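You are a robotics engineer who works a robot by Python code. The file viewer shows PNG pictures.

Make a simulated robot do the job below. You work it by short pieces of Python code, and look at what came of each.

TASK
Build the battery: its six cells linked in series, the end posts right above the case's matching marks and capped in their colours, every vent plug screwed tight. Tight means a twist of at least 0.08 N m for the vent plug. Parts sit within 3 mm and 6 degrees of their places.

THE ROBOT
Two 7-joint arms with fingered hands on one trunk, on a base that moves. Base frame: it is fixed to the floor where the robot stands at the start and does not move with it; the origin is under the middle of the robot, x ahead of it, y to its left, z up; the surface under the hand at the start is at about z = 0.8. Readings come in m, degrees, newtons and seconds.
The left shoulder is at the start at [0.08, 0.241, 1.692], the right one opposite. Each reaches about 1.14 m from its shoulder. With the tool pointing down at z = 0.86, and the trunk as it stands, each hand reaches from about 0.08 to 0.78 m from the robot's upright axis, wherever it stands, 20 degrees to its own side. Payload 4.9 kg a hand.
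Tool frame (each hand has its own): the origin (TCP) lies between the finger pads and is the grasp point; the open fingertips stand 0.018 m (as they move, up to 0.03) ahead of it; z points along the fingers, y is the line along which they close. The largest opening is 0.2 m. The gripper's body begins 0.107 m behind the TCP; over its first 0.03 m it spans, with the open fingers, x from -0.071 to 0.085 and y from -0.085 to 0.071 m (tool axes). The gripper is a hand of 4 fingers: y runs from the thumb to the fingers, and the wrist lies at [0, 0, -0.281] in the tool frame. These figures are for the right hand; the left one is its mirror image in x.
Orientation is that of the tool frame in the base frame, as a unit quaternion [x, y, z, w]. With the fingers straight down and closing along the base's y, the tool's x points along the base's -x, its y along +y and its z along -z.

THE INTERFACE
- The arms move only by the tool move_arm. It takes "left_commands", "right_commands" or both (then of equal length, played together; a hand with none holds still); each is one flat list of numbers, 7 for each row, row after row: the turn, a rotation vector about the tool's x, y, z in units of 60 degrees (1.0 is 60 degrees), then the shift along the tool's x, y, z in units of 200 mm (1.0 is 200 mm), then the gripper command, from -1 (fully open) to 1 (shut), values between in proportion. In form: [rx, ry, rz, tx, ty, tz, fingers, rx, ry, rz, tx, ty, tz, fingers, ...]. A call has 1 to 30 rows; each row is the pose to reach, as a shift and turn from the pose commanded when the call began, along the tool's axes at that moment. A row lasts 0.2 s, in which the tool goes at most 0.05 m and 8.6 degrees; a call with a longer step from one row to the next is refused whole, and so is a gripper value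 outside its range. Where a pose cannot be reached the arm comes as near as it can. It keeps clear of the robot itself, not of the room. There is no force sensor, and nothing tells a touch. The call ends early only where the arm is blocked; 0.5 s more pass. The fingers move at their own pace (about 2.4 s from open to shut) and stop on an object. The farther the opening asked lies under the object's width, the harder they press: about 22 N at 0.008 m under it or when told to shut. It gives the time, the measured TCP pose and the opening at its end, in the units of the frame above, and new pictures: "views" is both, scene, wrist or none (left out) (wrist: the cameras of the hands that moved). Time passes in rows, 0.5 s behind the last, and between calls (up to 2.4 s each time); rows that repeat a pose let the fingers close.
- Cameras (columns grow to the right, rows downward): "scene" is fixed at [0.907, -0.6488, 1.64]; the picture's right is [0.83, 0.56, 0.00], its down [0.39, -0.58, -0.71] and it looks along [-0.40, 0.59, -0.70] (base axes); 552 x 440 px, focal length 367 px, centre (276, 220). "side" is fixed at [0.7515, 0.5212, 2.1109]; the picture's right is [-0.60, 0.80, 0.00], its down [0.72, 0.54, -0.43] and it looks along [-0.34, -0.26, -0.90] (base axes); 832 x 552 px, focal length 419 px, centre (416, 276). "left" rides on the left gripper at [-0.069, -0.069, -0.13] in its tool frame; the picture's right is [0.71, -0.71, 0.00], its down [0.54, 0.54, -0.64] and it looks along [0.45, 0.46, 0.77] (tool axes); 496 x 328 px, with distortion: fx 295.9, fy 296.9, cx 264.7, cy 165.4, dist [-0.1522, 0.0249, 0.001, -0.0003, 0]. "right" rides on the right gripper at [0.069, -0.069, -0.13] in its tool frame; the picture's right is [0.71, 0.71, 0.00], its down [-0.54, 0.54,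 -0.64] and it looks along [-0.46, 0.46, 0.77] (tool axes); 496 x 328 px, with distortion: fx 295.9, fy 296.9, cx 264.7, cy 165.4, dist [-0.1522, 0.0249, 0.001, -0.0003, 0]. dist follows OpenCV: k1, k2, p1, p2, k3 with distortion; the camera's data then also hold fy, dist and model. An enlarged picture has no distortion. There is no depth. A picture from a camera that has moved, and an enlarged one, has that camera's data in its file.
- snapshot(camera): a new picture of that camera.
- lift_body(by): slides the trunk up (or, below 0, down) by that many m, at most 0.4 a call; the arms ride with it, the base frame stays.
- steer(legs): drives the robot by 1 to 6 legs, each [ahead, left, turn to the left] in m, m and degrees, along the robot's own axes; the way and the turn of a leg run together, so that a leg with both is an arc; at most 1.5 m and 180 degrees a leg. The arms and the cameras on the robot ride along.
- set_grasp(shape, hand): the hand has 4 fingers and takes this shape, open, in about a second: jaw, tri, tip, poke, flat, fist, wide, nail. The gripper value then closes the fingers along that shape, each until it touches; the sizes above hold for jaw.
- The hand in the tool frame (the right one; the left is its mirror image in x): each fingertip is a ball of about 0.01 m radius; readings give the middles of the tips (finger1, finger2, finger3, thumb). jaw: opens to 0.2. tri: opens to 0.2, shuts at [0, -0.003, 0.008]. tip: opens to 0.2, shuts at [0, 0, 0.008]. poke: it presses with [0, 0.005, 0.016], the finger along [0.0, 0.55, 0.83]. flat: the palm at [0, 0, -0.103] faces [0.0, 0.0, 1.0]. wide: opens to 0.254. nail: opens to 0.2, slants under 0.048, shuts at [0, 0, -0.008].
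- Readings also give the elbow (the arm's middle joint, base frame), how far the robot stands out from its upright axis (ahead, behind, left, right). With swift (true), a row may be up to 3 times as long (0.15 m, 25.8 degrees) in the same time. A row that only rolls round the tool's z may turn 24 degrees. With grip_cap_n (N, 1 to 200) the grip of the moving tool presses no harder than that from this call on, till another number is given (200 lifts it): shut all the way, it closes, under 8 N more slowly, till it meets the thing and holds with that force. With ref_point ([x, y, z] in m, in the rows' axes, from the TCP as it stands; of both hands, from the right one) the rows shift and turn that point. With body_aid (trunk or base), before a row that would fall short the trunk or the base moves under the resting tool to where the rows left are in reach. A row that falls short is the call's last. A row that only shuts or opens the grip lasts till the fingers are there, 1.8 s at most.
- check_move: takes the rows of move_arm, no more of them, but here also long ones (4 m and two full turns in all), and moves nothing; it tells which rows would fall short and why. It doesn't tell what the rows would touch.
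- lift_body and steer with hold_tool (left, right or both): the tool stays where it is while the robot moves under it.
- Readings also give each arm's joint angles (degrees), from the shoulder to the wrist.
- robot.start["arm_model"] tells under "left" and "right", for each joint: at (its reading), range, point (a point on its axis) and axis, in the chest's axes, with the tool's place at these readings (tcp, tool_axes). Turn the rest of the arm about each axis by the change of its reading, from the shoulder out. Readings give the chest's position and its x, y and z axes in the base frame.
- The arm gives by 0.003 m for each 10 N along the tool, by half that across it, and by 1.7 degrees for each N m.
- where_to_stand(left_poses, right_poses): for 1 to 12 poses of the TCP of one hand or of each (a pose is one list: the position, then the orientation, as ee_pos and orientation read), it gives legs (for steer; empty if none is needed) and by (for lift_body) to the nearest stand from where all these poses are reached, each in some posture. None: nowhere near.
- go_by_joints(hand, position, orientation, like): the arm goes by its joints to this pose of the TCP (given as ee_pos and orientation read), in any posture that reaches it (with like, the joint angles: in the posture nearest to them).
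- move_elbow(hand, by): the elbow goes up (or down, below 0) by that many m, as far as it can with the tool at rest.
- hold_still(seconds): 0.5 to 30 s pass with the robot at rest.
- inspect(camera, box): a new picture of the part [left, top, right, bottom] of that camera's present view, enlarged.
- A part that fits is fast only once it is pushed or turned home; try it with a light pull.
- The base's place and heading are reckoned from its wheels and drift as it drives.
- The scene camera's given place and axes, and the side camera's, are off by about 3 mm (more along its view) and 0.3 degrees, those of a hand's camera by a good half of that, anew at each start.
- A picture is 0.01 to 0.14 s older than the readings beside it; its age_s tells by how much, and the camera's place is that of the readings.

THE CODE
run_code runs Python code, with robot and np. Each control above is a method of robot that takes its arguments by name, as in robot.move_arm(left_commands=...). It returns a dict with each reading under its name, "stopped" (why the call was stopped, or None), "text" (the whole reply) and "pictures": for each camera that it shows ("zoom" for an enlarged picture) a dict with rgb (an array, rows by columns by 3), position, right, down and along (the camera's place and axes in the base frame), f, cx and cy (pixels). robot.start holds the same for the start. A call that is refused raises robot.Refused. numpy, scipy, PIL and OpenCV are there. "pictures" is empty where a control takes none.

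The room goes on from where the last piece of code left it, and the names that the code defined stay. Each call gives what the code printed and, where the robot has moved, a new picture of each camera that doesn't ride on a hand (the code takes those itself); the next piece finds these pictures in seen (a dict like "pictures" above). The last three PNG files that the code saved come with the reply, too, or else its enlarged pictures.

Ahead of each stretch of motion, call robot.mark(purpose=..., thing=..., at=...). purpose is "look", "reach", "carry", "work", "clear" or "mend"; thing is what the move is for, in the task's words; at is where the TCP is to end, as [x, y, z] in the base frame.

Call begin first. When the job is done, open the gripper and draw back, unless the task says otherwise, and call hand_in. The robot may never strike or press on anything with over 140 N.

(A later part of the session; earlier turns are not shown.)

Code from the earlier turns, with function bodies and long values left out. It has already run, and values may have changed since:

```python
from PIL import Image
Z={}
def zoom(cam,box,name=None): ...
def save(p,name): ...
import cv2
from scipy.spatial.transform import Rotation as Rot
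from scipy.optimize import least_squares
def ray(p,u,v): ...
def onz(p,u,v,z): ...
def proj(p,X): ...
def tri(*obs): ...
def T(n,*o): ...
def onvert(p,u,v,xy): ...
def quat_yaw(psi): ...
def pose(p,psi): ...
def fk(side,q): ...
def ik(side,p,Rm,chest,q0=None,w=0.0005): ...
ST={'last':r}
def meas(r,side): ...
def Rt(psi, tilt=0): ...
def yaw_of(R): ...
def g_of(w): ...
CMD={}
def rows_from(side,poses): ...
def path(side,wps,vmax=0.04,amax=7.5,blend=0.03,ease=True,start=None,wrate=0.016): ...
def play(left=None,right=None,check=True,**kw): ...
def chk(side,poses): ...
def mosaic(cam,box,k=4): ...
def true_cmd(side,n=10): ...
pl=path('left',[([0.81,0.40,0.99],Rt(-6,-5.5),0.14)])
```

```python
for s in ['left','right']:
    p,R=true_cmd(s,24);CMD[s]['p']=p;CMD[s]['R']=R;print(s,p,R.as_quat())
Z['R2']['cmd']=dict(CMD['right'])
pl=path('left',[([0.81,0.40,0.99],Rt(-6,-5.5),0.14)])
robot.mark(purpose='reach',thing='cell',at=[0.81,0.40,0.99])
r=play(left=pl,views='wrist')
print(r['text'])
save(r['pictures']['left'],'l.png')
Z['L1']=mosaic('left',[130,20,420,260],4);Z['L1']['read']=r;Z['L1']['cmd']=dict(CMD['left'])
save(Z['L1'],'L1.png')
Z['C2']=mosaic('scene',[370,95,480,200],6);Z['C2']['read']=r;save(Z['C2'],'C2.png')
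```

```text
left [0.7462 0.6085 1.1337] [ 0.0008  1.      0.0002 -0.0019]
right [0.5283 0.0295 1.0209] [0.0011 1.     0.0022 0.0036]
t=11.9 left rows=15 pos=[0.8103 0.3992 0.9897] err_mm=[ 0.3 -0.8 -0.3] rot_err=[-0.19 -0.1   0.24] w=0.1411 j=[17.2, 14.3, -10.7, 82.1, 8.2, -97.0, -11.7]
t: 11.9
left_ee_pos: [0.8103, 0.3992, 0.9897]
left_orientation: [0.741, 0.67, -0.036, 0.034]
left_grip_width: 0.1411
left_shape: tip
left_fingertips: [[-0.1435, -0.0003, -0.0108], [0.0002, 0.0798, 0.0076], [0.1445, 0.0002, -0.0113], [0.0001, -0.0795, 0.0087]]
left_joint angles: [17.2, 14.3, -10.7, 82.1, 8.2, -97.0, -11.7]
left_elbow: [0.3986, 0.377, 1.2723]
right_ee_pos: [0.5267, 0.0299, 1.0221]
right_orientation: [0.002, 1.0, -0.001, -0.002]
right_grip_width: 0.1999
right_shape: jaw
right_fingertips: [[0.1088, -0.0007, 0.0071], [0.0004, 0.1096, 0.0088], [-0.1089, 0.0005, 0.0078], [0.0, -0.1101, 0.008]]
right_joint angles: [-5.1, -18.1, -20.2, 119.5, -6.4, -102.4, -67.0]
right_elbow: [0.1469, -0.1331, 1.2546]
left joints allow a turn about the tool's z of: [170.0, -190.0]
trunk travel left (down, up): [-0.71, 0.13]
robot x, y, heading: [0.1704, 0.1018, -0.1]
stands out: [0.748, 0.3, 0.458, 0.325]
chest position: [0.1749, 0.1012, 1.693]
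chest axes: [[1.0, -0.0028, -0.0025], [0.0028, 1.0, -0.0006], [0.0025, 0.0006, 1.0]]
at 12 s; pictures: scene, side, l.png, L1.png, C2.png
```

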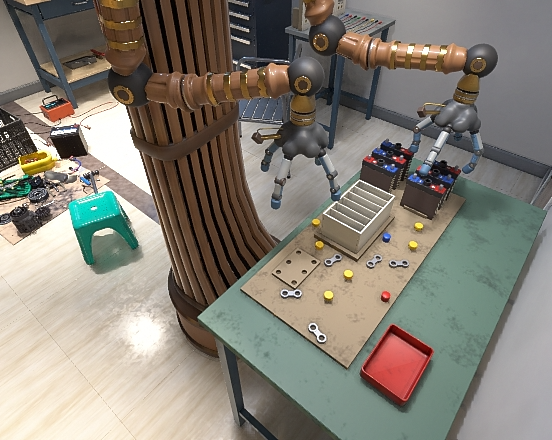

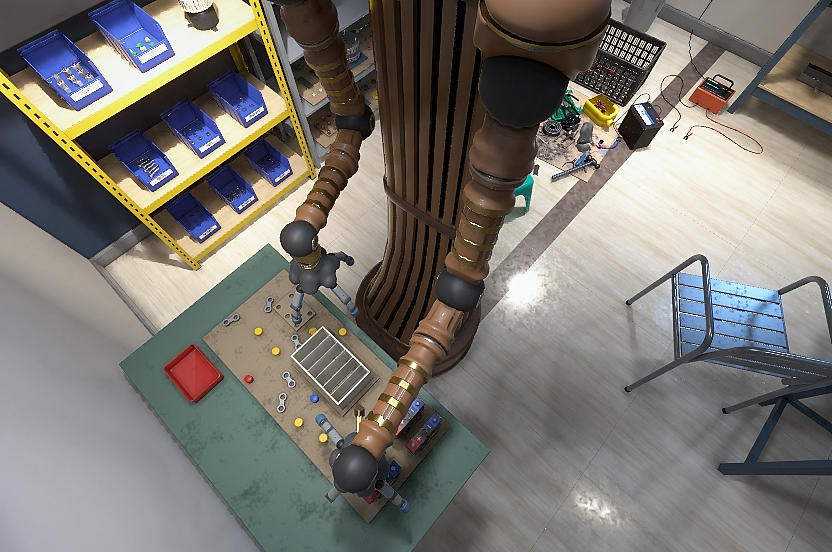

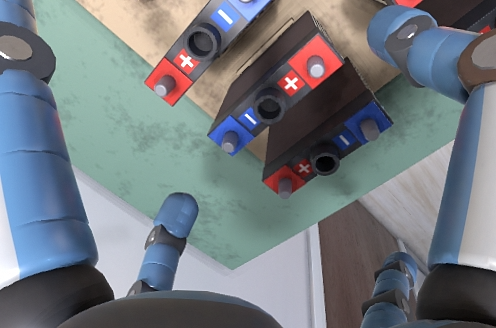

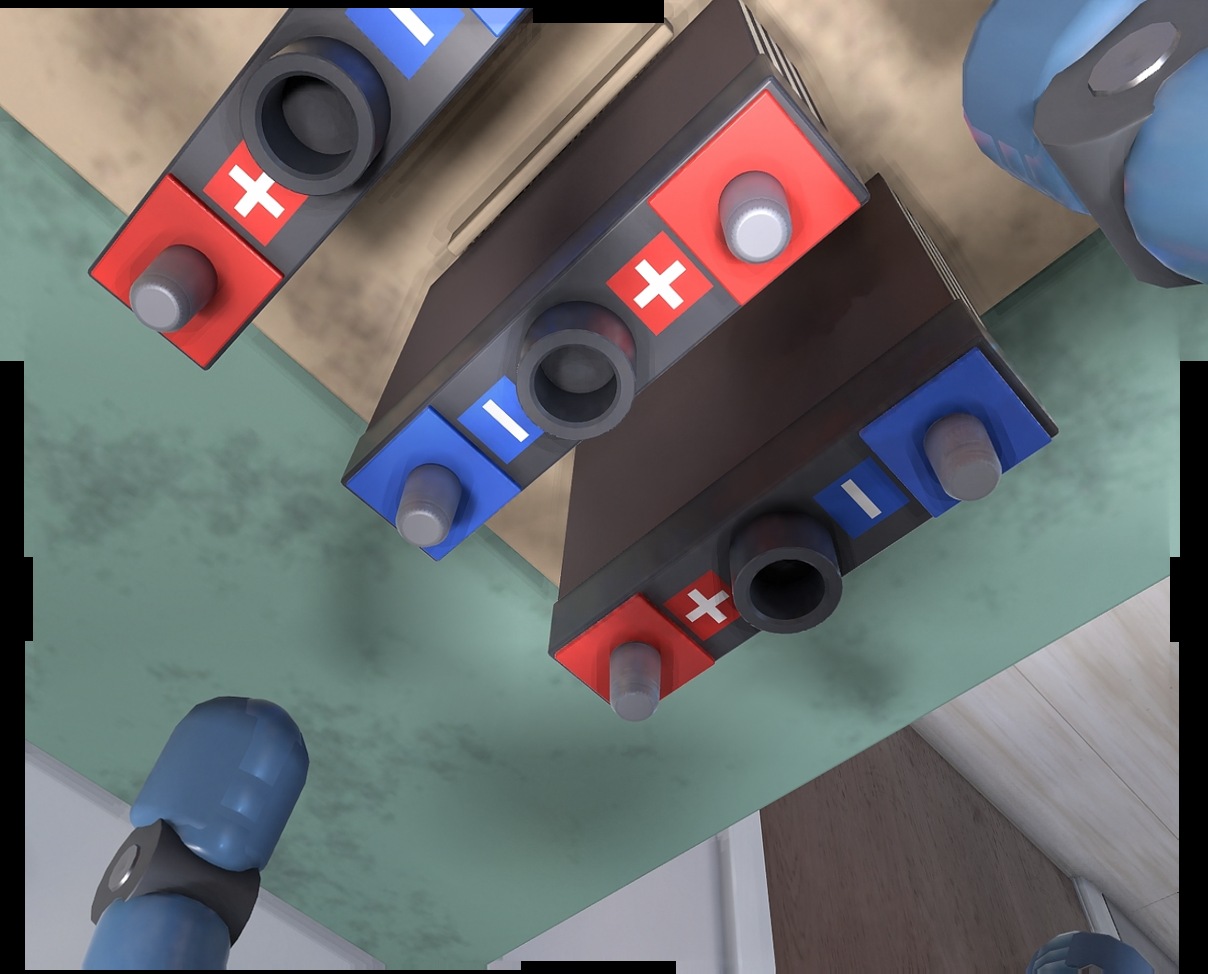

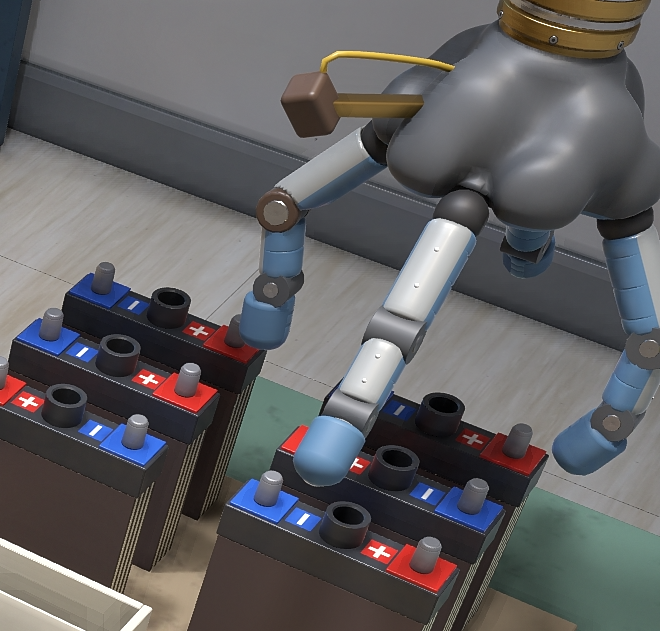

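```python
from scipy.ndimage import map_coordinates,gaussian_filter1d
def prep(p):
    if '_f' not in p: p['_f']=cv2.GaussianBlur(np.asarray(p['rgb']).astype(np.float32),(0,0),0.7)
    return p['_f']
def circ(c,r,n=36,R=None,a0=0,a1=360):
    a=np.radians(np.linspace(a0,a1,n,endpoint=(a1-a0<360)))
    P=np.c_[np.cos(a),np.sin(a),0*a]*r;Tn=np.c_[-np.sin(a),np.cos(a),0*a]
    if R is not None:P=R.apply(P);Tn=R.apply(Tn)
    return np.c_[P+np.array(c),Tn]
def seg(a,b,n=10,m=0.1):
    a=np.array(a,float);b=np.array(b,float);t=np.linspace(m,1-m,n)[:,None]
    return np.c_[a+(b-a)*t,np.repeat(((b-a)/np.linalg.norm(b-a))[None],n,0)]
def rect(c,hx,hy,n=6,m=0.15):
    c=np.array(c,float);k=[c+[-hx,-hy,0],c+[hx,-hy,0],c+[hx,hy,0],c+[-hx,hy,0]]
    return np.vstack([seg(k[i],k[(i+1)%4],n,m) for i in range(4)])
def xf(E,p,R): return np.c_[R.apply(E[:,:3])+np.array(p),R.apply(E[:,3:])]
def Rz(d): return Rot.from_euler('z',d,degrees=True)
def search(p,E,rad,thr=4.0):
    im=prep(p);u=proj(p,E[:,:3]);t=proj(p,E[:,:3]+1e-4*E[:,3:])-u;t/=np.linalg.norm(t,axis=1)[:,None]+1e-12
    n=np.c_[-t[:,1],t[:,0]];s=np.arange(-rad-1,rad+1.01,0.5)
    prof=0
    for k in(-1.5,0,1.5):
        xy=u[:,None,:]+n[:,None,:]*s[None,:,None]+t[:,None,:]*k
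        prof=prof+np.stack([map_coordinates(im[...,c],[xy[...,1],xy[...,0]],order=1,mode='nearest') for c in range(3)],-1)/3
    g=np.linalg.norm(gaussian_filter1d(prof,1.2,axis=1,order=1),axis=2)*2
    sc=g*np.exp(-0.5*(s/(rad*0.9))**2)[None];sc[:,:2]=0;sc[:,-2:]=0
    pk=np.zeros_like(g,bool);pk[:,1:-1]=(g[:,1:-1]>=g[:,:-2])&(g[:,1:-1]>=g[:,2:]);sc=sc*pk
    i=np.clip(sc.argmax(1),1,len(s)-2);ar=np.arange(len(u));a,b,c=g[ar,i-1],g[ar,i],g[ar,i+1]
    d=s[i]+0.5*np.clip(0.5*(a-c)/(a-2*b+c-1e-9),-1,1)
    H,W=im.shape[:2];ok=(sc.max(1)>thr)&(u[:,0]>2)&(u[:,0]<W-3)&(u[:,1]>2)&(u[:,1]<H-3)&(prof.sum(2).min(1)>1)
    return u+n*d[:,None],n,ok
def efit(model,th0,rads=(6,4,3,2),prior=None,thr=4.0,fs=0.7):
    """model(th)-> list of (picture,E)"""
    th=np.array(th0,float);t0=th.copy()
    for rad in rads:
        M=[search(p,E,rad,thr) for p,E in model(th)]
        def f(x):
            r=[(((proj(p,E[:,:3])-q)*n).sum(1))[ok] for (p,E),(q,n,ok) in zip(model(x),M)]
            r=np.concatenate(r);r=np.sign(r)*fs*np.sqrt(np.log1p((r/fs)**2))
            return r if prior is None else np.r_[r,(x-t0)/np.array(prior)]
        s=least_squares(f,th,x_scale='jac',diff_step=None);th=s.x
    r=np.concatenate([(((proj(p,E[:,:3])-q)*n).sum(1))[ok] for (p,E),(q,n,ok) in zip(model(th),M)])
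    N=sum(len(E) for _,E in model(th))
    return th,float((np.abs(r)<1).sum()/N),float(np.median(np.abs(r))) if len(r) else 9
def overlay(p,E,name=None,scale=2,pad=30,pts=None,box=None):
    u=proj(p,E[:,:3]);H,W=p['rgb'].shape[:2]
    if box is None: box=[max(0,int(u[:,0].min()-pad)),max(0,int(u[:,1].min()-pad)),min(W,int(u[:,0].max()+pad)),min(H,int(u[:,1].max()+pad))]
    x0,y0,x1,y1=box
    im=cv2.resize(np.ascontiguousarray(np.asarray(p['rgb'])[y0:y1,x0:x1]).astype(np.uint8),None,fx=scale,fy=scale,interpolation=cv2.INTER_CUBIC)
    for q in u:
        cv2.circle(im,(int(((q[0]-x0+0.5)*scale-0.5)*16),int(((q[1]-y0+0.5)*scale-0.5)*16)),20,(0,255,0),-1,cv2.LINE_AA,4)
    if name: Image.fromarray(im).save(name)
    return im
def sheet(ims,name,maxw=1600):
    rows=[];cur=[];w=0
    for im in ims:
        if w+im.shape[1]>maxw and cur: rows.append(cur);cur=[];w=0
        cur.append(im);w+=im.shape[1]+4
    rows.append(cur);W=max(sum(i.shape[1]+4 for i in r_) for r_ in rows);out=[]
    for r_ in rows:
        h=max(i.shape[0] for i in r_)+4;a=np.zeros((h,W,3),np.uint8);x=0
        for i in r_: a[:i.shape[0],x:x+i.shape[1]]=i;x+=i.shape[1]+4
        out.append(a)
    Image.fromarray(np.vstack(out)).save(name)
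# hand-picked correspondences for a first bundle adjustment
OBS={
'S':dict(k1=(738,486),k2=(545,666),k3=(833,961),k4=(1023,762),L4a=(158,464),L4b=(219,434),L5a=(422,327),L5b=(411,384),L3a=(570,557),L1a=(518,780),L1b=(552,832),L2a=(501,910),L2b=(490,981),
 P1=(353,519),P2=(458,637),P3=(595,1063),P4=(741,1157),P5=(859,522),h1=(473,373),h4=(660,410),h6=(551,305),h2=(527,427),b1=(16,561),b2=(507,144),b3=(1012,1672),
 A1p=(857,1245),A1m=(926,1171),A2p=(1023,1274),A2m=(956,1351),A3p=(1058,1461),A3m=(1126,1382),B1p=(1177,896),B1m=(1114,965),B2p=(1213,1061),B2m=(1275,992),B3p=(1315,1162),B3m=(1377,1090),
 A1n=(889,1205),A2n=(988,1312),A3n=(1091,1422),B1n=(1145,927),B2n=(1244,1023),B3n=(1346,1124)),
'C':dict(k1=(509,471),k2=(734,594),k3=(943,369),k4=(730,269),L4a=(502,1216),L4b=(450,1154),L5a=(281,948),L5b=(357,949),L3a=(542,762),L3b=(598,734),L1a=(795,774),L1b=(840,738),L2a=(929,770),L2b=(1001,768),
 P1=(543,957),P2=(662,831),P3=(1050,657),P4=(1085,544),P5=(467,522),P6=(488,657),h1=(337,886),h2=(397,823),h3=(456,763),h4=(363,706),h5=(304,763),h6=(242,823),b2=(14,925),b3=(1368,385),
 A1p=(1171,312),A1m=(1095,279),A2p=(1144,222),A2m=(1219,254),A3p=(1264,199),A3m=(1191,170),B1p=(820,161),B1m=(887,190),B2p=(940,139),B2m=(874,112),B3p=(990,91),B3m=(925,65),
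 A1n=(1139,276),A2n=(1188,219),A3n=(1234,165),B1n=(857,158),B2n=(911,107),B3n=(961,60)),
'R1':dict(k1=(1108,574),k2=(774,749),L4a=(128,207),L4b=(210,167),L5b=(523,118),L3a=(741,432),L3b=(760,502),L1a=(645,662),L1b=(675,709),L2a=(614,762),L2b=(600,806),
 P1=(449,358),P2=(592,529),P3=(695,882),P5=(1141,455),P6=(909,419),h1=(631,113),h2=(708,228),h3=(776,330),h4=(916,231),h5=(852,116)),
'R2':dict(k1=(268,398),k4=(665,769),P5=(439,252),P6=(137,207),L3b=(15,309)),
'L1':dict(A1p=(257,191),A2p=(659,284),A2m=(505,420),A3p=(706,605),A3m=(861,498),A1n=(315,122),A2n=(575,384),A3n=(787,585))}
for k in ['h1','h2','h3','L5b','P1','k1']:
    print(k,[ (n,onz(Z[n],*OBS[n][k],{'h':0.822,'L':0.824,'P':0.833,'k':0.912}[k[0]])[:2]) for n in OBS if k in OBS[n]])
```

```text
h1 [('S', array([ 0.6246, -0.1375])), ('C', array([ 0.6213, -0.1348])), ('R1', array([ 0.6222, -0.1379]))]
h2 [('S', array([ 0.6295, -0.0918])), ('C', array([ 0.6257, -0.0894])), ('R1', array([ 0.6272, -0.0921]))]
h3 [('C', array([ 0.6308, -0.0435])), ('R1', array([ 0.6322, -0.0462]))]
L5b [('S', array([ 0.6496, -0.1591])), ('C', array([ 0.647 , -0.1596])), ('R1', array([ 0.6475, -0.1619]))]
P1 [('S', array([ 0.7229, -0.1242])), ('C', array([ 0.7187, -0.1238])), ('R1', array([ 0.7205, -0.1266]))]
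k1 [('S', array([0.5976, 0.0574])), ('C', array([0.5941, 0.059 ])), ('R1', array([0.5949, 0.0571])), ('R2', array([0.5958, 0.0567]))]
at 12 s; pictures: none, as the robot has not moved
```

```python
def cam_R(p):
    U,_,V=np.linalg.svd(np.c_[p['right'],p['down'],p['along']]);return U@V
def withpose(p,pos,Rm):
    q=dict(p);prep(p);q['_f']=p['_f'];q.update(position=np.array(pos),right=Rm[:,0],down=Rm[:,1],along=Rm[:,2]);return q
def corr(p,x):
    return withpose(p,np.array(p['position'])+x[:3],Rot.from_rotvec(x[3:6]).as_matrix()@cam_R(p))
def zgroup(k):
    if k[0] in'AB':return 'neck' if k[-1]=='n' else 'tile'
    return {'k':'case','L':'link','P':'plug','h':'plate','b':'board'}[k[0]]
ZG=dict(neck=0.937,tile=0.924,case=0.912,link=0.824,plug=0.833,plate=0.822,board=0.814)
def runBA(OBS,SIG=None):
    names=sorted({k for o in OBS.values() for k in o});cams=list(OBS);gs=list(ZG)
    x0=np.r_[np.zeros(6*len(cams)),[ZG[g] for g in gs],np.concatenate([next(onz(Z[c],*OBS[c][k],ZG[zgroup(k)])[:2] for c in cams if k in OBS[c]) for k in names])]
    nc=6*len(cams);ng=len(gs)
    def un(x):
        zs=dict(zip(gs,x[nc:nc+ng]));pt={k:np.r_[x[nc+ng+2*i:nc+ng+2*i+2],zs[zgroup(k)]] for i,k in enumerate(names)}
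        return {c:corr(Z[c],x[6*i:6*i+6]) for i,c in enumerate(cams)},pt,zs
    def f(x):
        cs,pt,zs=un(x);r=[]
        for i,c in enumerate(cams):
            ks=list(OBS[c]);sg=np.array([(SIG or {}).get((c,k),1.0) for k in ks])[:,None]
            r.append(((proj(cs[c],np.array([pt[k] for k in ks]))-np.array([OBS[c][k] for k in ks]))/sg).ravel())
            sp,sr=(0.003,0.3) if c[0] in'SC' else(0.0014,0.2)
            r.append(x[6*i:6*i+3]/sp);r.append(np.degrees(x[6*i+3:6*i+6])/sr)
        return np.concatenate(r)
    s=least_squares(f,x0,x_scale='jac',loss='soft_l1',f_scale=1.5);cs,pt,zs=un(s.x)
    for i,c in enumerate(cams):
        e={k:np.linalg.norm(proj(cs[c],pt[k])[0]-OBS[c][k]) for k in OBS[c]}
        print(c,'dpos',np.round(s.x[6*i:6*i+3]*1000,1),'drot',np.round(np.degrees(s.x[6*i+3:6*i+6]),2),'med',round(np.median(list(e.values())),2),{k:round(v,1) for k,v in e.items() if v>2})
    print({k:round(v,4) for k,v in zs.items()})
    return cs,pt,zs,{c:s.x[6*i:6*i+6] for i,c in enumerate(cams)}
CS,PT,ZS,CX=runBA(OBS)
for a,b in [('k1','k2'),('k2','k3'),('k3','k4'),('k4','k1'),('A1n','A2n'),('A2n','A3n'),('A1p','A1m'),('B1n','A1n'),('L1a','L1b'),('L2a','L2b'),('L4a','L4b'),('L5a','L5b')]:
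    d=PT[b]-PT[a];print(a,b,round(np.linalg.norm(d),4),round(np.degrees(np.arctan2(d[1],d[0])),2))
for k in ['A2n','k1','k2','k3','k4']:print(k,PT[k])
```

```text
S dpos [-2.  -1.5  0.7] drot [ 0.04 -0.02  0.02] med 0.53 {}
C dpos [ 1.5 -2.   2.7] drot [ 0.04 -0.06  0.01] med 0.66 {}
R1 dpos [ 0.3  0.2 -0.2] drot [ 0.27 -0.12  0.01] med 0.75 {'L2b': np.float64(2.1)}
R2 dpos [ 0.7  1.2 -0.2] drot [ 0.15 -0.16 -0.2 ] med 0.57 {}
L1 dpos [-1.  -0.6 -0.2] drot [-0.02  0.06 -0.01] med 0.3 {}
{'neck': np.float64(0.9392), 'tile': np.float64(0.9272), 'case': np.float64(0.9144), 'link': np.float64(0.8245), 'plug': np.float64(0.8342), 'plate': np.float64(0.8252), 'board': np.float64(0.813)}
k1 k2 0.1244 -6.2
k2 k3 0.2034 84.12
k3 k4 0.1237 174.16
k4 k1 0.2026 -96.07
A1n A2n 0.0618 83.17
A2n A3n 0.0616 84.51
A1p A1m 0.041 173.5
B1n A1n 0.159 -5.89
L1a L1b 0.0333 74.69
L2a L2b 0.0338 35.59
L4a L4b 0.033 157.79
L5a L5b 0.0334 33.64
A2n [0.8104 0.4005 0.9392]
k1 [0.5962 0.0574 0.9144]
k2 [0.7198 0.0439 0.9144]
k3 [0.7407 0.2463 0.9144]
k4 [0.6176 0.2588 0.9144]
at 12 s; pictures: none, as the robot has not moved
```

```python
def case_E(th):
    cx,cy,z,yaw,ox,oy,ix,iy,pitch,dt,dz=th
    E=[rect([0,0,0],ox,oy,24,0.04),rect([0,0,0],ix,iy,24,0.04)]
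    for i in range(-2,3):
        for s in(-1,1):E.append(seg([-ix,i*pitch+s*dt,dz],[ix,i*pitch+s*dt,dz],14,0.06))
    return xf(np.vstack(E),[cx,cy,z],Rz(yaw))
c0=np.mean([PT[k] for k in['k1','k2','k3','k4']],0)
th0=[*c0,-6,0.062,0.1015,0.0585,0.0985,0.033,0.0007,0]
thc,inl,med=efit(lambda t:[(CS[c],case_E(t)) for c in['S','C','R1','R2']],th0,rads=(3,2,2,1.5))
print(np.round(thc,5),inl,med)
sheet([overlay(CS['S'],case_E(thc),scale=2,pad=10)],'a.png')
sheet([overlay(CS['R2'],case_E(thc),scale=2,pad=10)],'b.png')
def cell_top(d):
    hl,hw,ph,pz,po,to,tw,ro,ri,nz=d
    E=[rect([s*po,0,pz],ph,ph,6) for s in(-1,1)]+[rect([s*to,0,0],tw,tw,4) for s in(-1,1)]+[circ([0,0,nz],ro,24),circ([0,0,nz],ri,24)]
    E+=[seg([-0.028,s*hw,0],[0.028,s*hw,0],10,0.02) for s in(-1,1)]+[seg([s*hl,-hw,0],[s*hl,hw,0],6) for s in(-1,1)]
    return np.vstack(E)
d0=[0.0575,0.0145,0.0135,0.001,0.042,0.0205,0.0075,0.0116,0.0083,0.012]
def m(t):
    out=[]
    for i,k in enumerate(['A1','A2','A3']):
        E=xf(cell_top(t[:10]),[t[11+3*i],t[12+3*i],t[10]],Rz(t[13+3*i]))
        out+=[(CS[c],E) for c in['S','C','L1']]
    return out
t0=np.r_[d0,0.927,np.concatenate([[*PT[k+'n'][:2],-6] for k in['A1','A2','A3']])]
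th,inl,med=efit(m,t0,rads=(6,4,3,2));print(np.round(th,5),inl,med)
sheet([overlay(CS['L1'],np.vstack([E for p,E in m(th)[2::3]]),scale=1.5,pad=10)],'c.png')
```

```text
[ 0.6686  0.151   0.9147 -6.013   0.0626  0.1015  0.0578  0.0966  0.0328  0.     -0.0006] 0.8606927710843374 0.3371948012700692
[ 0.0568  0.0132  0.0131  0.0013  0.0423  0.0205  0.007   0.0108  0.0076  0.0132  0.9274  0.8038  0.3385 -5.9373  0.8101  0.4001 -5.9571  0.8165  0.4616
 -5.9806] 0.7569444444444444 0.3976937955880449
at 12 s; pictures: a.png, b.png, c.png
```

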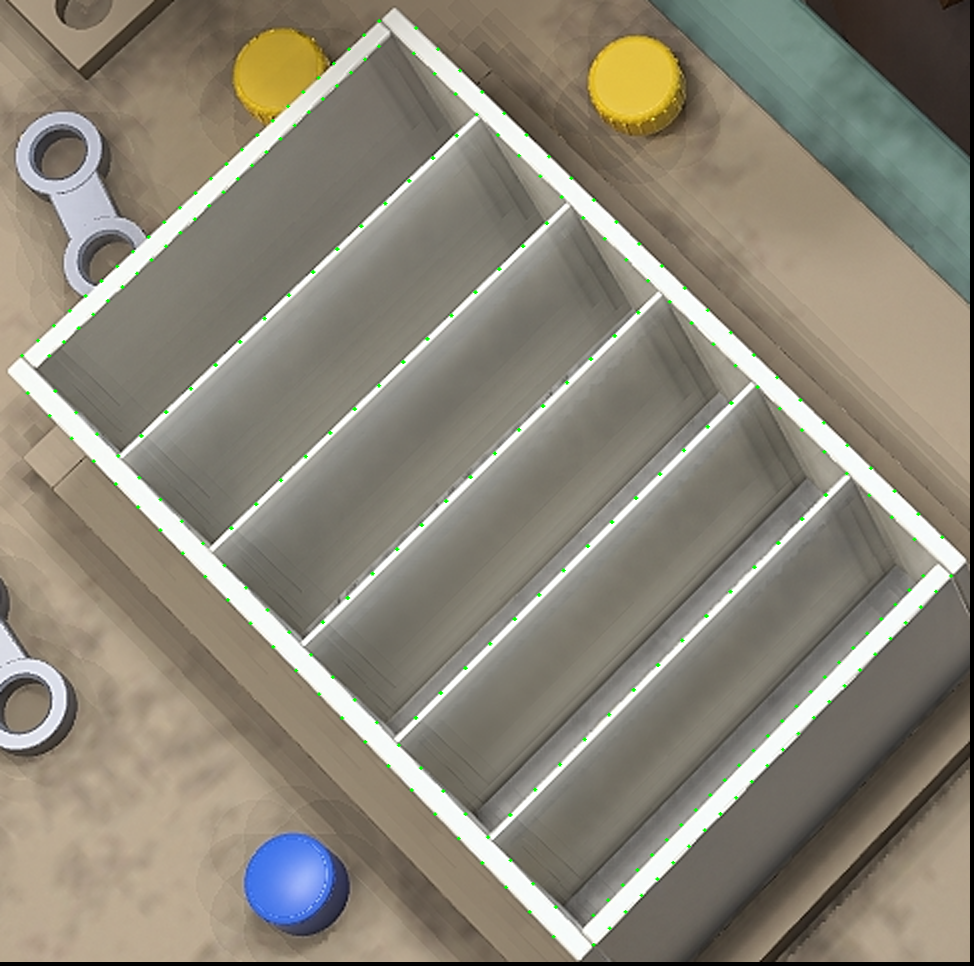

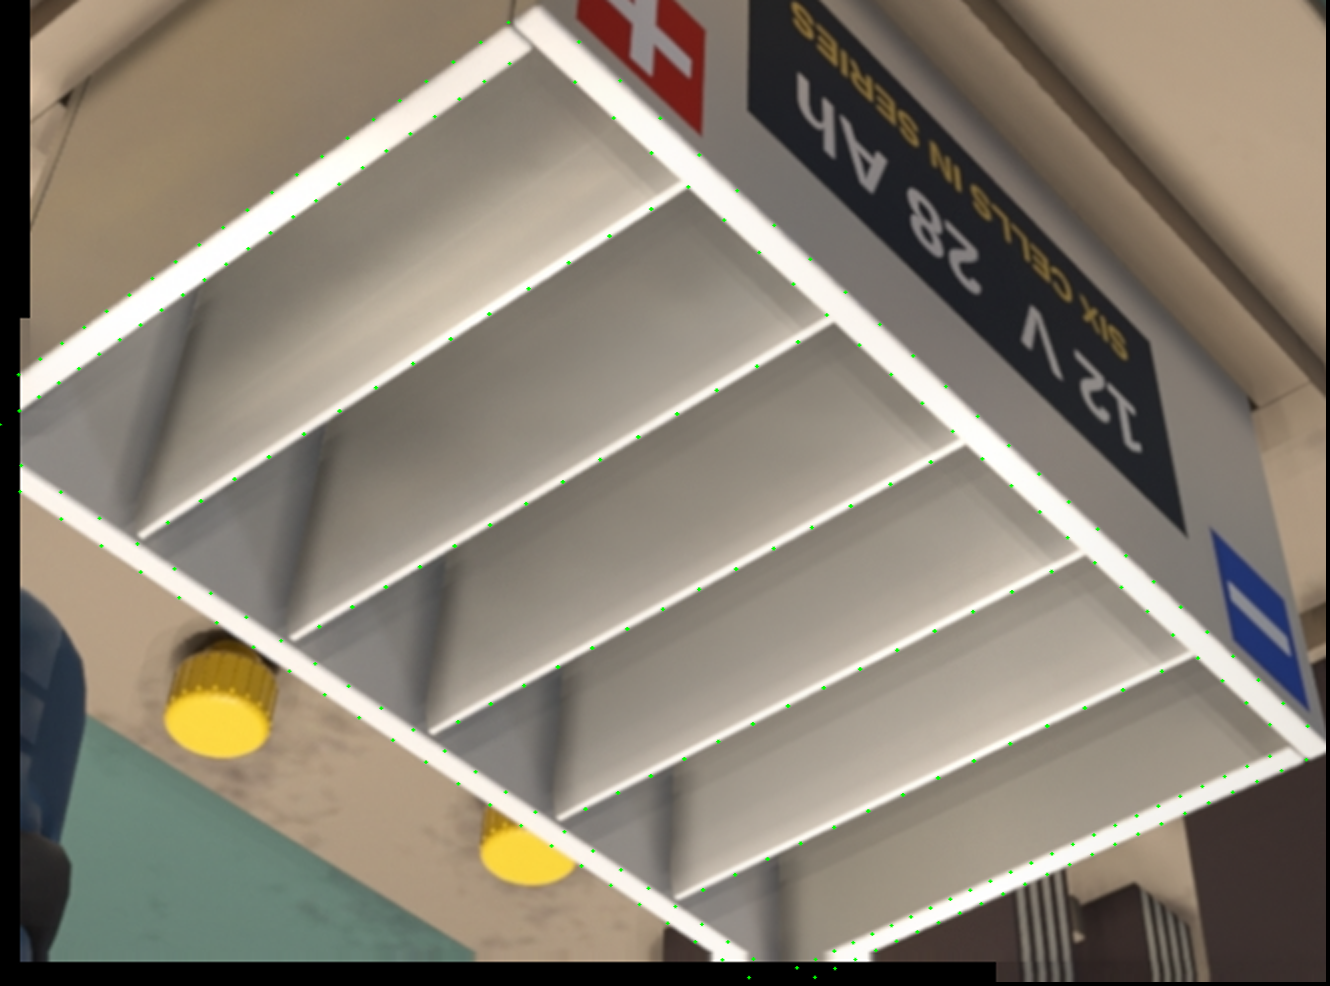

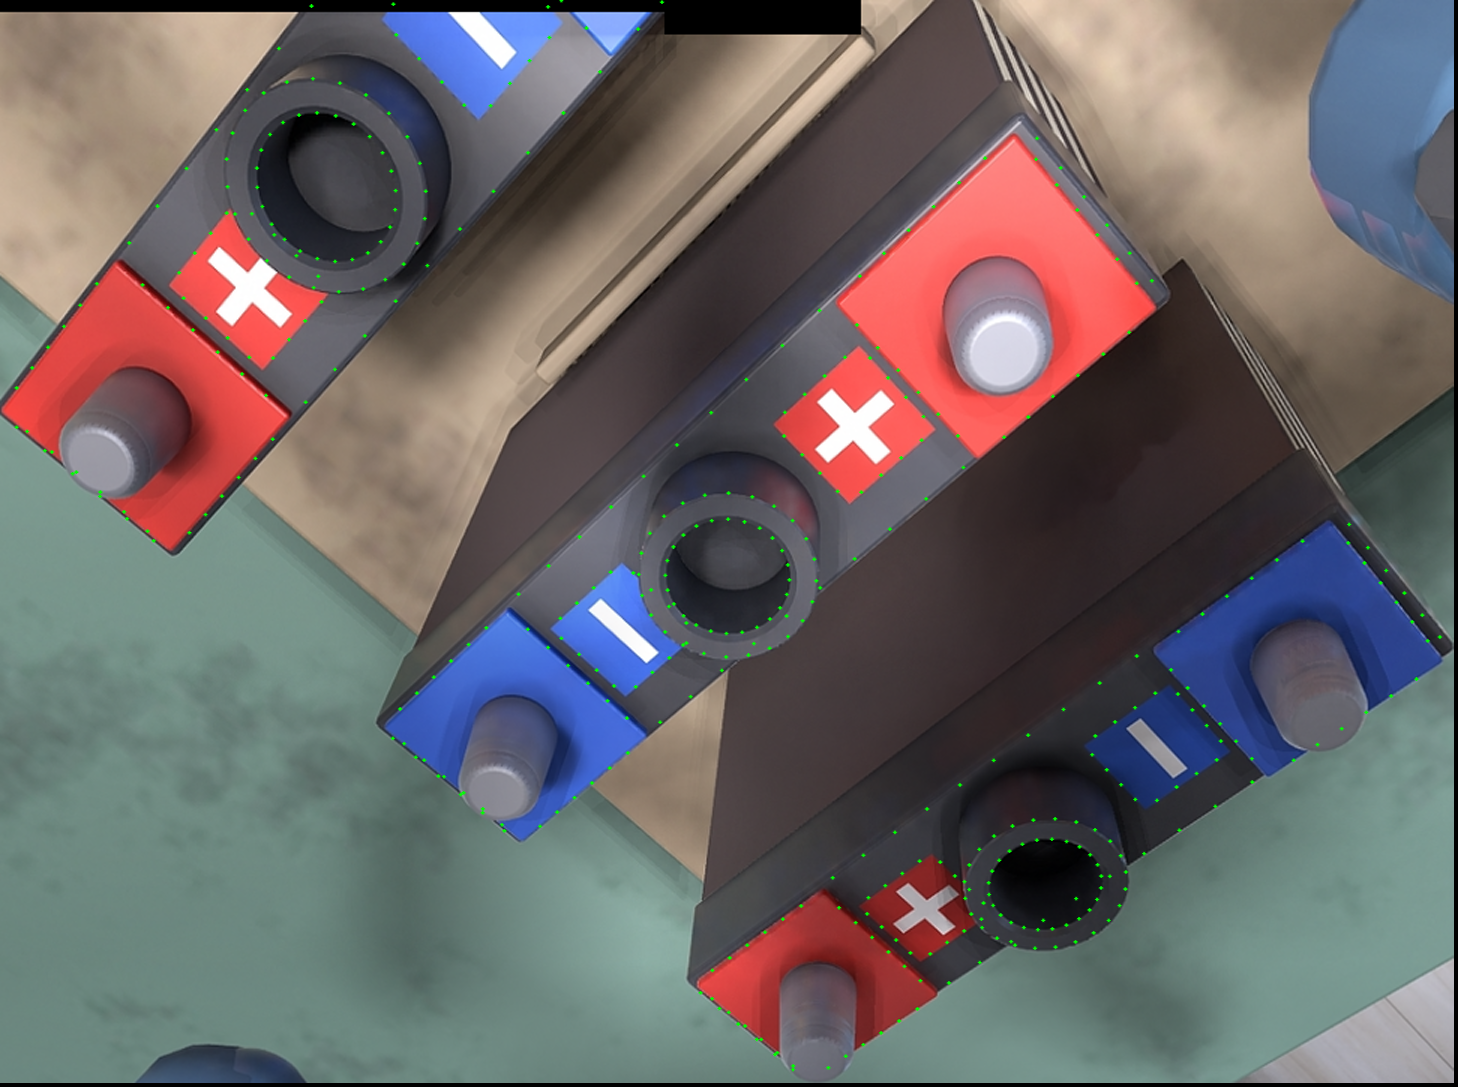

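```python
def pol(E,s): return np.c_[E[:,:6],np.full(len(E),s,float)]
def xf(E,p,R): return np.c_[R.apply(E[:,:3])+np.array(p),R.apply(E[:,3:6]),E[:,6:]]
def search(p,E,rad,thr=4.0):
    im=prep(p);u=proj(p,E[:,:3]);t=proj(p,E[:,:3]+1e-4*E[:,3:6])-u;t/=np.linalg.norm(t,axis=1)[:,None]+1e-12
    n=np.c_[-t[:,1],t[:,0]];s=np.arange(-np.ceil(rad)-1,np.ceil(rad)+1.01,0.5)
    prof=0
    for k in(-1.5,0,1.5):
        xy=u[:,None,:]+n[:,None,:]*s[None,:,None]+t[:,None,:]*k
        prof=prof+np.stack([map_coordinates(im[...,c],[xy[...,1],xy[...,0]],order=1,mode='nearest') for c in range(3)],-1)/3
    dg=gaussian_filter1d(prof,1.2,axis=1,order=1)*2;g=np.linalg.norm(dg,axis=2)
    if E.shape[1]>6:
        sg=E[:,6];g=np.where(sg[:,None]!=0,np.maximum(dg.sum(2)/1.732*sg[:,None],0),g)
    sc=g*np.exp(-0.5*(s/(rad*0.9))**2)[None];sc[:,:2]=0;sc[:,-2:]=0
    pk=np.zeros_like(g,bool);pk[:,1:-1]=(g[:,1:-1]>=g[:,:-2])&(g[:,1:-1]>=g[:,2:]);sc=sc*pk
    i=np.clip(sc.argmax(1),1,len(s)-2);ar=np.arange(len(u));a,b,c=g[ar,i-1],g[ar,i],g[ar,i+1]
    d=s[i]+0.5*np.clip(0.5*(a-c)/(a-2*b+c-1e-9),-1,1)
    H,W=im.shape[:2];ok=(sc.max(1)>thr)&(u[:,0]>2)&(u[:,0]<W-3)&(u[:,1]>2)&(u[:,1]<H-3)&(prof.sum(2).min(1)>1)
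    return u+n*d[:,None],n,ok
def case_E(th):
    cx,cy,z,yaw,ox,oy,ix,iy,pitch,dt,dz=th
    E=[pol(rect([0,0,0],ox,oy,24,0.04),-1),pol(rect([0,0,0],ix,iy,24,0.04),1)]
    for i in range(-2,3):
        for s in(-1,1):E.append(pol(seg([-ix,i*pitch+s*dt,dz],[ix,i*pitch+s*dt,dz],14,0.06),s))
    return xf(np.vstack(E),[cx,cy,z],Rz(yaw))
DC=th[:10].copy()
def cell_E(p,R): return xf(cell_top(DC),p,R)
def m(t):
    cs=[CS['S'],CS['C'],corr(CS['R1'],t[11:17]),corr(CS['R2'],t[17:23])]
    return [(c,case_E(t[:11])) for c in cs]
t0=np.r_[c0,-6,0.062,0.1015,0.0585,0.0985,0.033,0.0007,0,np.zeros(12)]
t,inl,med=efit(m,t0,rads=(5,4,3,2),prior=[1,1,1,10]+[1]*7+([0.001]*3+[0.003]*3)*2);thc=t[:11]
print(np.round(t*1000,2),inl,med)
def sphere_E(p,c,r,n=24):
    d=np.array(c)-p['position'];d/=np.linalg.norm(d);Rr,_=Rot.align_vectors([-d],[[0,0,1]]);return circ(c,r,n,Rr)
def tips_world(r,side,cmd=None):
    p,R=meas(r,side) if cmd is None else (cmd['p'],cmd['R']);return p+R.apply(np.array(r[side+'_fingertips']))
def fixcam(p): return corr(p,CX['S'] if p['position'][2]>2 else CX['C'])
ims=[]
tw=tips_world(ST['last'],'left',CMD['left'])
for p in[fixcam(Z['C2']),CS['L1']]:
    for c in tw:
        u=proj(p,c)[0]
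        if 0<u[0]<p['rgb'].shape[1] and 0<u[1]<p['rgb'].shape[0]: ims.append(overlay(p,sphere_E(p,c,0.01),scale=3 if p['f']>2000 else 1.5,pad=30))
tw=tips_world(ST['last'],'right',CMD['right'])
for p in[CS['S'],CS['C']]:
    for c in tw: ims.append(overlay(p,sphere_E(p,c,0.01),scale=3,pad=25))
sheet(ims,'a.png')
sheet([overlay(CS['S'],case_E(thc),scale=2,pad=10)],'b.png')
```

```text
[  668.64   151.17   914.69 -5978.93    62.72   101.56    57.89    96.7     32.88     0.87    -1.62    -0.41    -0.94     0.45     1.05    -1.48     0.4
    -0.5     -0.69    -0.36     1.32    -2.11     1.21] 0.8870481927710844 0.18296773401235306
at 12 s; pictures: a.png, b.png
```

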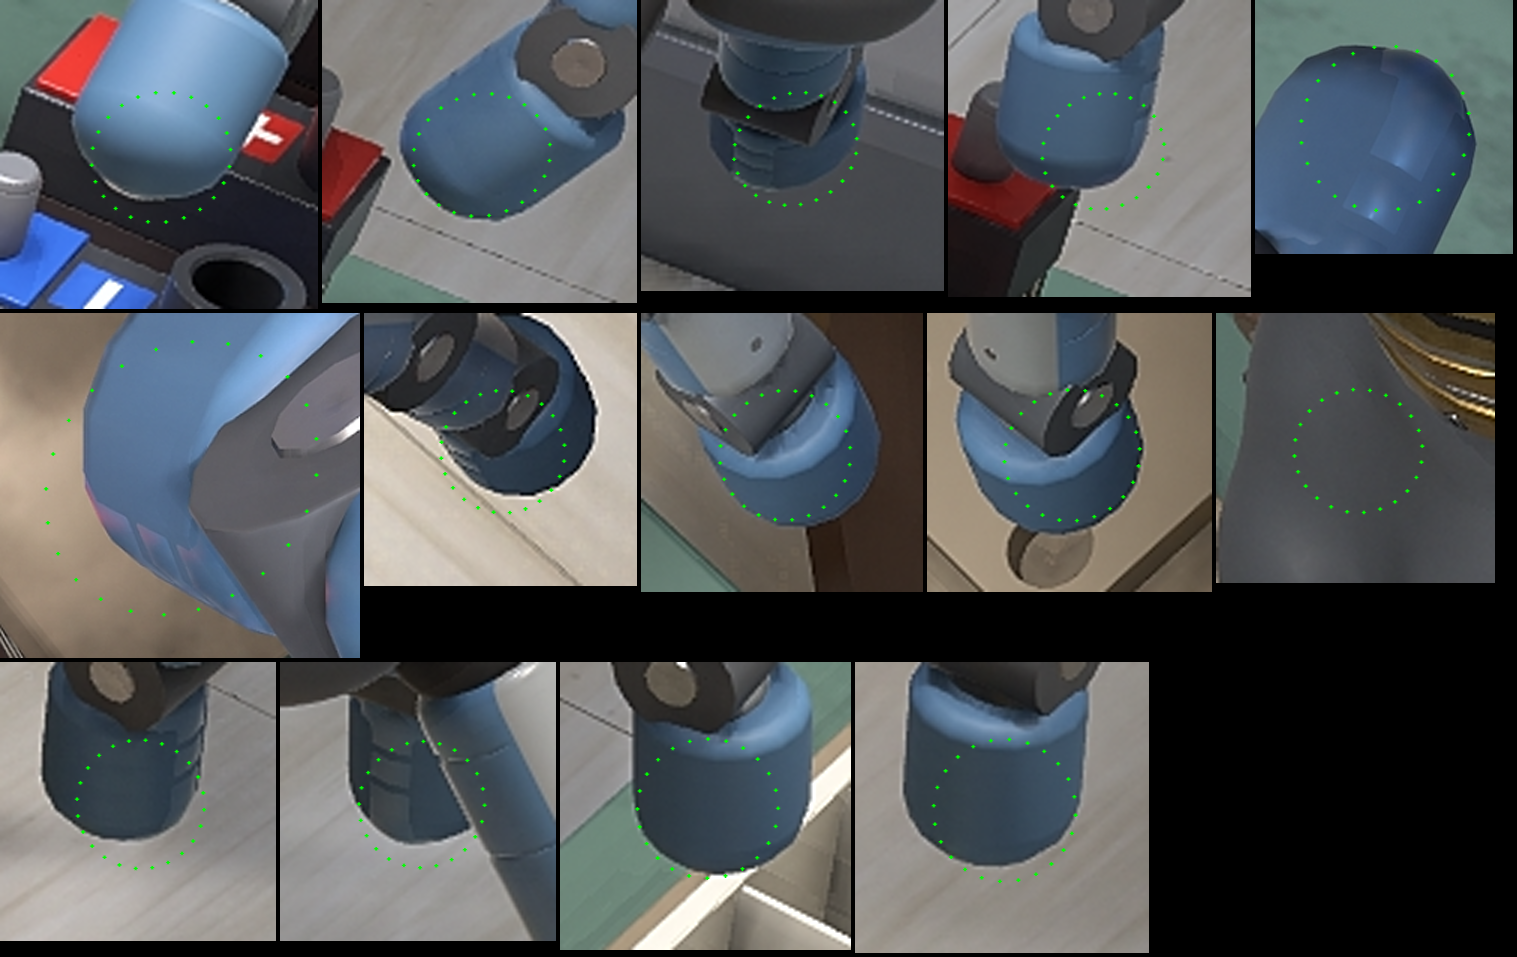

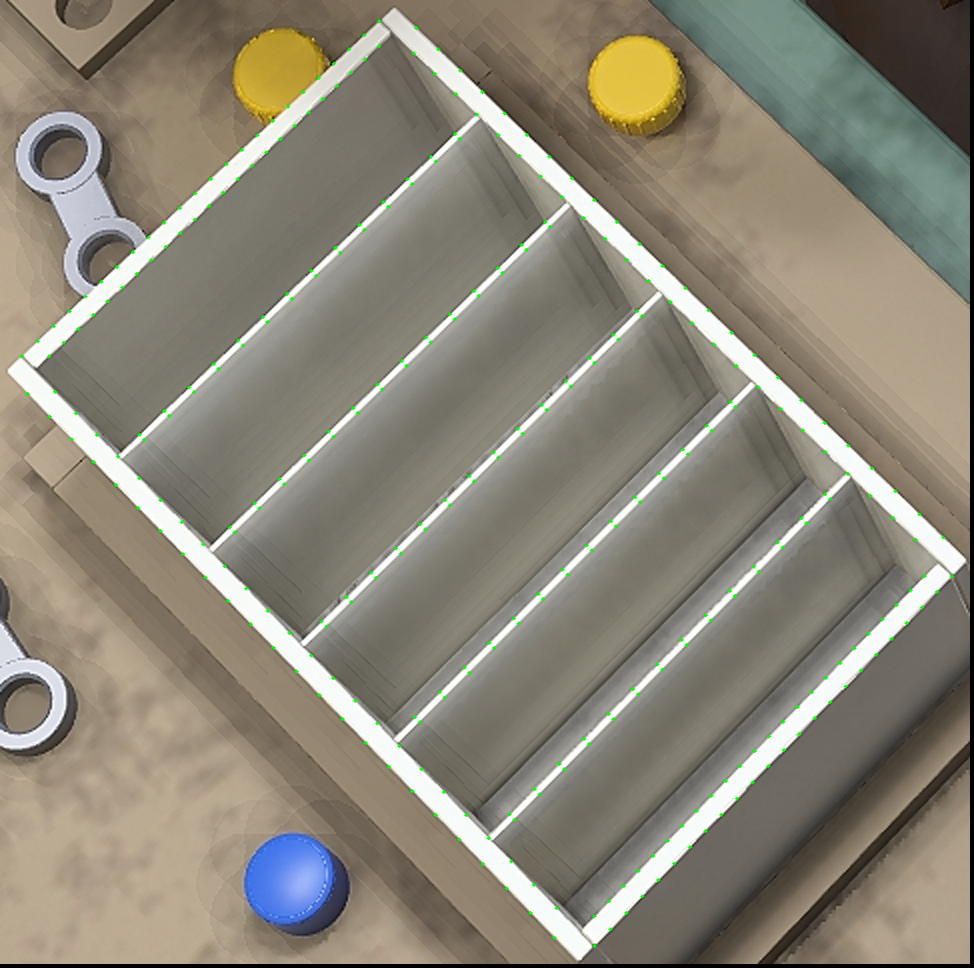

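```python
CELL={}
for k in['A1','A2','A3','B1','B2','B3']:
    t,inl,med=efit(lambda t:[(CS[c],cell_E(t[:3],Rz(t[3]))) for c in['S','C']],[*PT[k+'n'][:2],0.9274,-6],rads=(4,3,2))
    CELL[k]=t;print(k,t,round(inl,2))
CASE=thc.copy();RC=Rz(CASE[3])
def slot(i,u=0,z=None): # i=1..6, u along the cell (+ far)
    p=np.array([CASE[0],CASE[1],0])+RC.apply([u,(i-3.5)*CASE[8],0]);p[2]=CASE[2] if z is None else z;return p
def tcp_for(tip,R,d=0.008): return np.array(tip)-R.apply([0,0,d])
RL=Rt(-6,-5.5)
g=tcp_for(CELL['A2'][:3]+[0.001,0.0005,-0.006],RL)
pl=path('left',[(g+[0,0,0.025],RL,0.127),(g,RL,0.127)],vmax=0.022,blend=0.015)
pl+=[(g,RL,0.10)]*2
robot.mark(purpose='reach',thing='cell',at=g.tolist())
r=play(left=pl,views='wrist');print(r['left_fingertips'])
def handshot(side,name,box=[110,0,440,250],k=3):
    p=mosaic(side,box,k);p['read']=ST['last'];p['cmd']=dict(CMD[side]);Z[name]=p;return p
def fixshot(cam,P,name,k=6,pad=12):
    p0=robot.start['pictures'][cam];u=proj(p0,np.array(P))
    p=mosaic(cam,[u[:,0].min()-pad,u[:,1].min()-pad,u[:,0].max()+pad,u[:,1].max()+pad],k);p=fixcam(p);p['read']=ST['last'];Z[name]=p;return p
save(handshot('left','L2'),'a.png')
save(fixshot('scene',[g+[-0.08,0,0.05],g+[0.08,0,0.05],g+[0.08,0,-0.1]],'C3'),'b.png')
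```

```text
A1 [ 0.8037  0.3384  0.9274 -6.1733] 0.8
A2 [ 0.8101  0.3999  0.9274 -6.0213] 0.81
A3 [ 0.8165  0.4614  0.9273 -6.0047] 0.83
B1 [ 0.6449  0.3552  0.9275 -5.9625] 0.81
B2 [ 0.6513  0.4166  0.9275 -5.9984] 0.79
B3 [ 0.6577  0.4781  0.9274 -5.9727] 0.8
t=14.8 left rows=7 pos=[0.811  0.4001 0.9295] err_mm=[-0.2 -1.1  0.1] rot_err=[-0.26 -0.03  0.08] w=0.1094 j=[16.8, 15.1, -10.6, 72.6, 8.3, -88.4, -12.6]
[[-0.1249, 0.0001, 0.0015], [-0.0005, 0.0645, 0.0084], [0.1256, -0.0001, 0.0004], [0.0003, -0.0629, 0.008]]
at 15 s; pictures: scene, side, a.png, b.png
```

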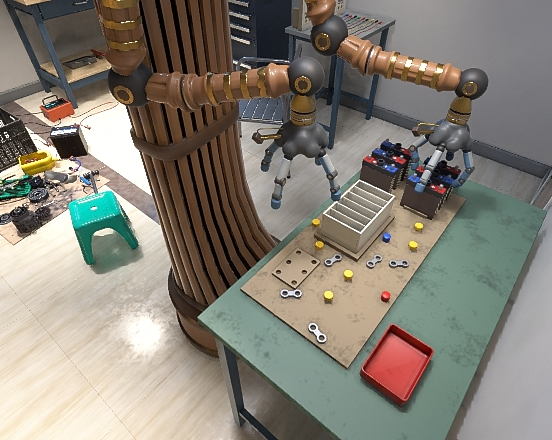

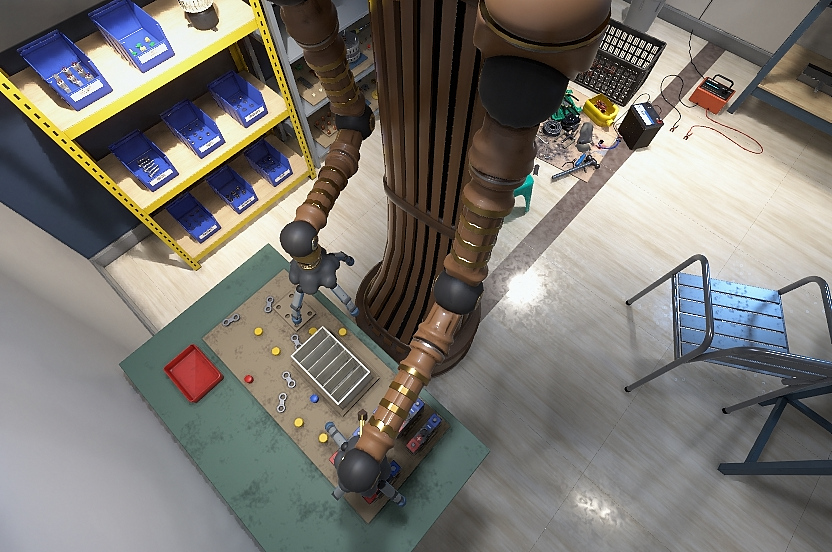

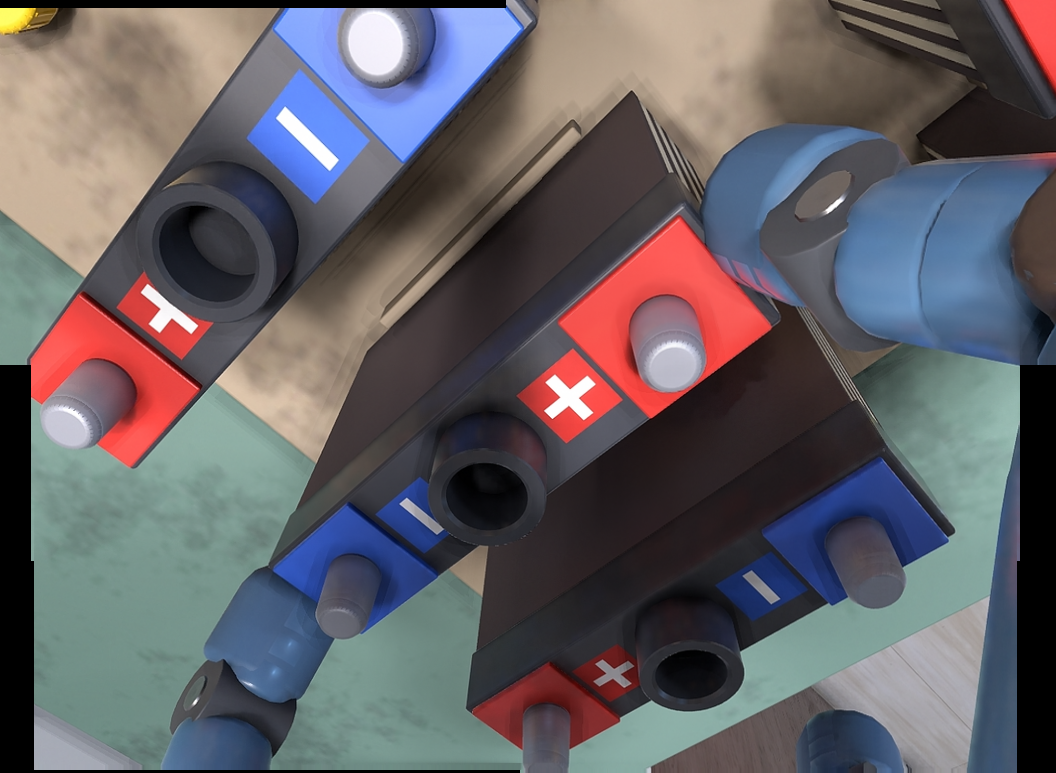

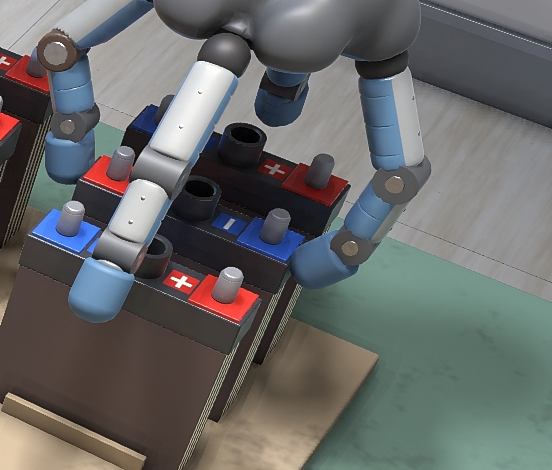

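```python
def pnp(p,E,rads=(12,8,5,3,2),x0=None,pri=(0.003,0.01)):
    t,inl,med=efit(lambda t:[(corr(p,t),E)],np.zeros(6) if x0 is None else x0,rads=rads,prior=[pri[0]]*3+[pri[1]]*3)
    return corr(p,t),t,inl
def cellE_k(k): return cell_E(CELL[k][:3],Rz(CELL[k][3]))
def fit6(ps,Efun,p0,R0,rads=(10,6,4,3,2),pri=(0.01,0.1)):
    t,inl,med=efit(lambda t:[(p,Efun(p0+t[:3],Rot.from_rotvec(t[3:])*R0)) for p in ps],np.zeros(6),rads=rads,prior=[pri[0]]*3+[pri[1]]*3)
    return p0+t[:3],Rot.from_rotvec(t[3:])*R0,inl
def cam_in_tool(p,cmd):
    return cmd['R'].inv().apply(p['position']-cmd['p']),cmd['R'].inv()*Rot.from_matrix(cam_R(p))
NOM={'left':(np.array([-0.069,-0.069,-0.13]),None)}
for nm,ks in[('L1',['A1','A2','A3']),('L2',['A1','A3'])]:
    pc,t,inl=pnp(Z[nm],np.vstack([cellE_k(k) for k in ks]))
    a,b=cam_in_tool(pc,Z[nm]['cmd']);a0,b0=cam_in_tool(Z[nm],Z[nm]['cmd'])
    print(nm,np.round(t[:3]*1000,2),np.round(np.degrees(t[3:]),2),round(inl,2),'cam in cmd tool',a,np.degrees(b.as_rotvec()),'reported',a0,np.degrees(b0.as_rotvec()))
    Z[nm+'c']=pc
p,R,inl=fit6([Z['L2c'],Z['C3']],cell_E,CELL['A2'][:3],Rz(CELL['A2'][3]));print('A2 now',(p-CELL['A2'][:3])*1000,R.as_euler('xyz',degrees=True),inl)
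GR=dict(cmd=dict(CMD['left']),p=p,R=R)
robot.mark(purpose='clear',thing='case',at=[0.62,-0.27,0.99])
r=play(right=path('right',[([0.62,-0.27,0.99],Rt(120),0.2)]))
off=CMD['left']['p']-p
h=slot(1,0,CASE[2]+0.114+0.010)+off
up=CMD['left']['p']+[0,0,0.15]
pl=path('left',[(up,RL,0.10),([h[0],h[1],up[2]-0.012],RL,0.10),(h,RL,0.10)],vmax=0.035,blend=0.02)
print(len(pl),h,chk('left',pl))
for q in pl:print(q[0],end=' ')
```

```text
L1 [-0.84 -0.5  -0.3 ] [-0.07  0.12 -0.08] 0.66 cam in cmd tool [-0.0679 -0.069  -0.1305] [-37.8291  15.4954 -43.3302] reported [-0.0674 -0.0682 -0.1308] [-37.9654  15.5521 -43.3876]
L2 [0.24 0.9  0.84] [0.01 0.06 0.06] 0.65 cam in cmd tool [-0.0685 -0.0689 -0.1301] [-37.8607  15.5205 -43.3143] reported [-0.0693 -0.0691 -0.1292] [-37.9155  15.4698 -43.2617]
A2 now [ 0.0663  0.0571 -0.1275] [-0.0468 -0.0788 -6.1157] 0.659375
t=17.8 right rows=10 pos=[ 0.6216 -0.2704  0.99  ] err_mm=[ 1.6 -0.4  0. ] rot_err=[-0.06  0.22  0.27] w=0.1999 j=[3.0, -8.5, 14.2, 108.0, 1.9, -99.8, -137.1]
17 [0.6611 0.0706 1.0408] every row is in reach
left fingertips at the last pose, as now bent (base frame): [[0.649, -0.044, 1.046], [0.725, 0.063, 1.033], [0.673, 0.185, 1.024], [0.598, 0.076, 1.033]]
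[0.8112 0.4012 0.9432] [0.8112 0.4012 0.9768] [0.8112 0.4012 1.0109] [0.8112 0.4012 1.0451] [0.8091 0.3967 1.0741] [0.7971 0.3701 1.0782] [0.783  0.339  1.0771] [0.7688 0.3079 1.076 ] [0.7547 0.2768 1.0748] [0.7406 0.2456 1.0737] [0.7264 0.2145 1.0726] [0.7123 0.1834 1.0714] [0.6982 0.1522 1.0703] [0.684  0.1211 1.0692] [0.6699 0.09   1.0681] [0.6614 0.0712 1.0542] [0.6611 0.0706 1.0408]
at 18 s; pictures: scene, side
```

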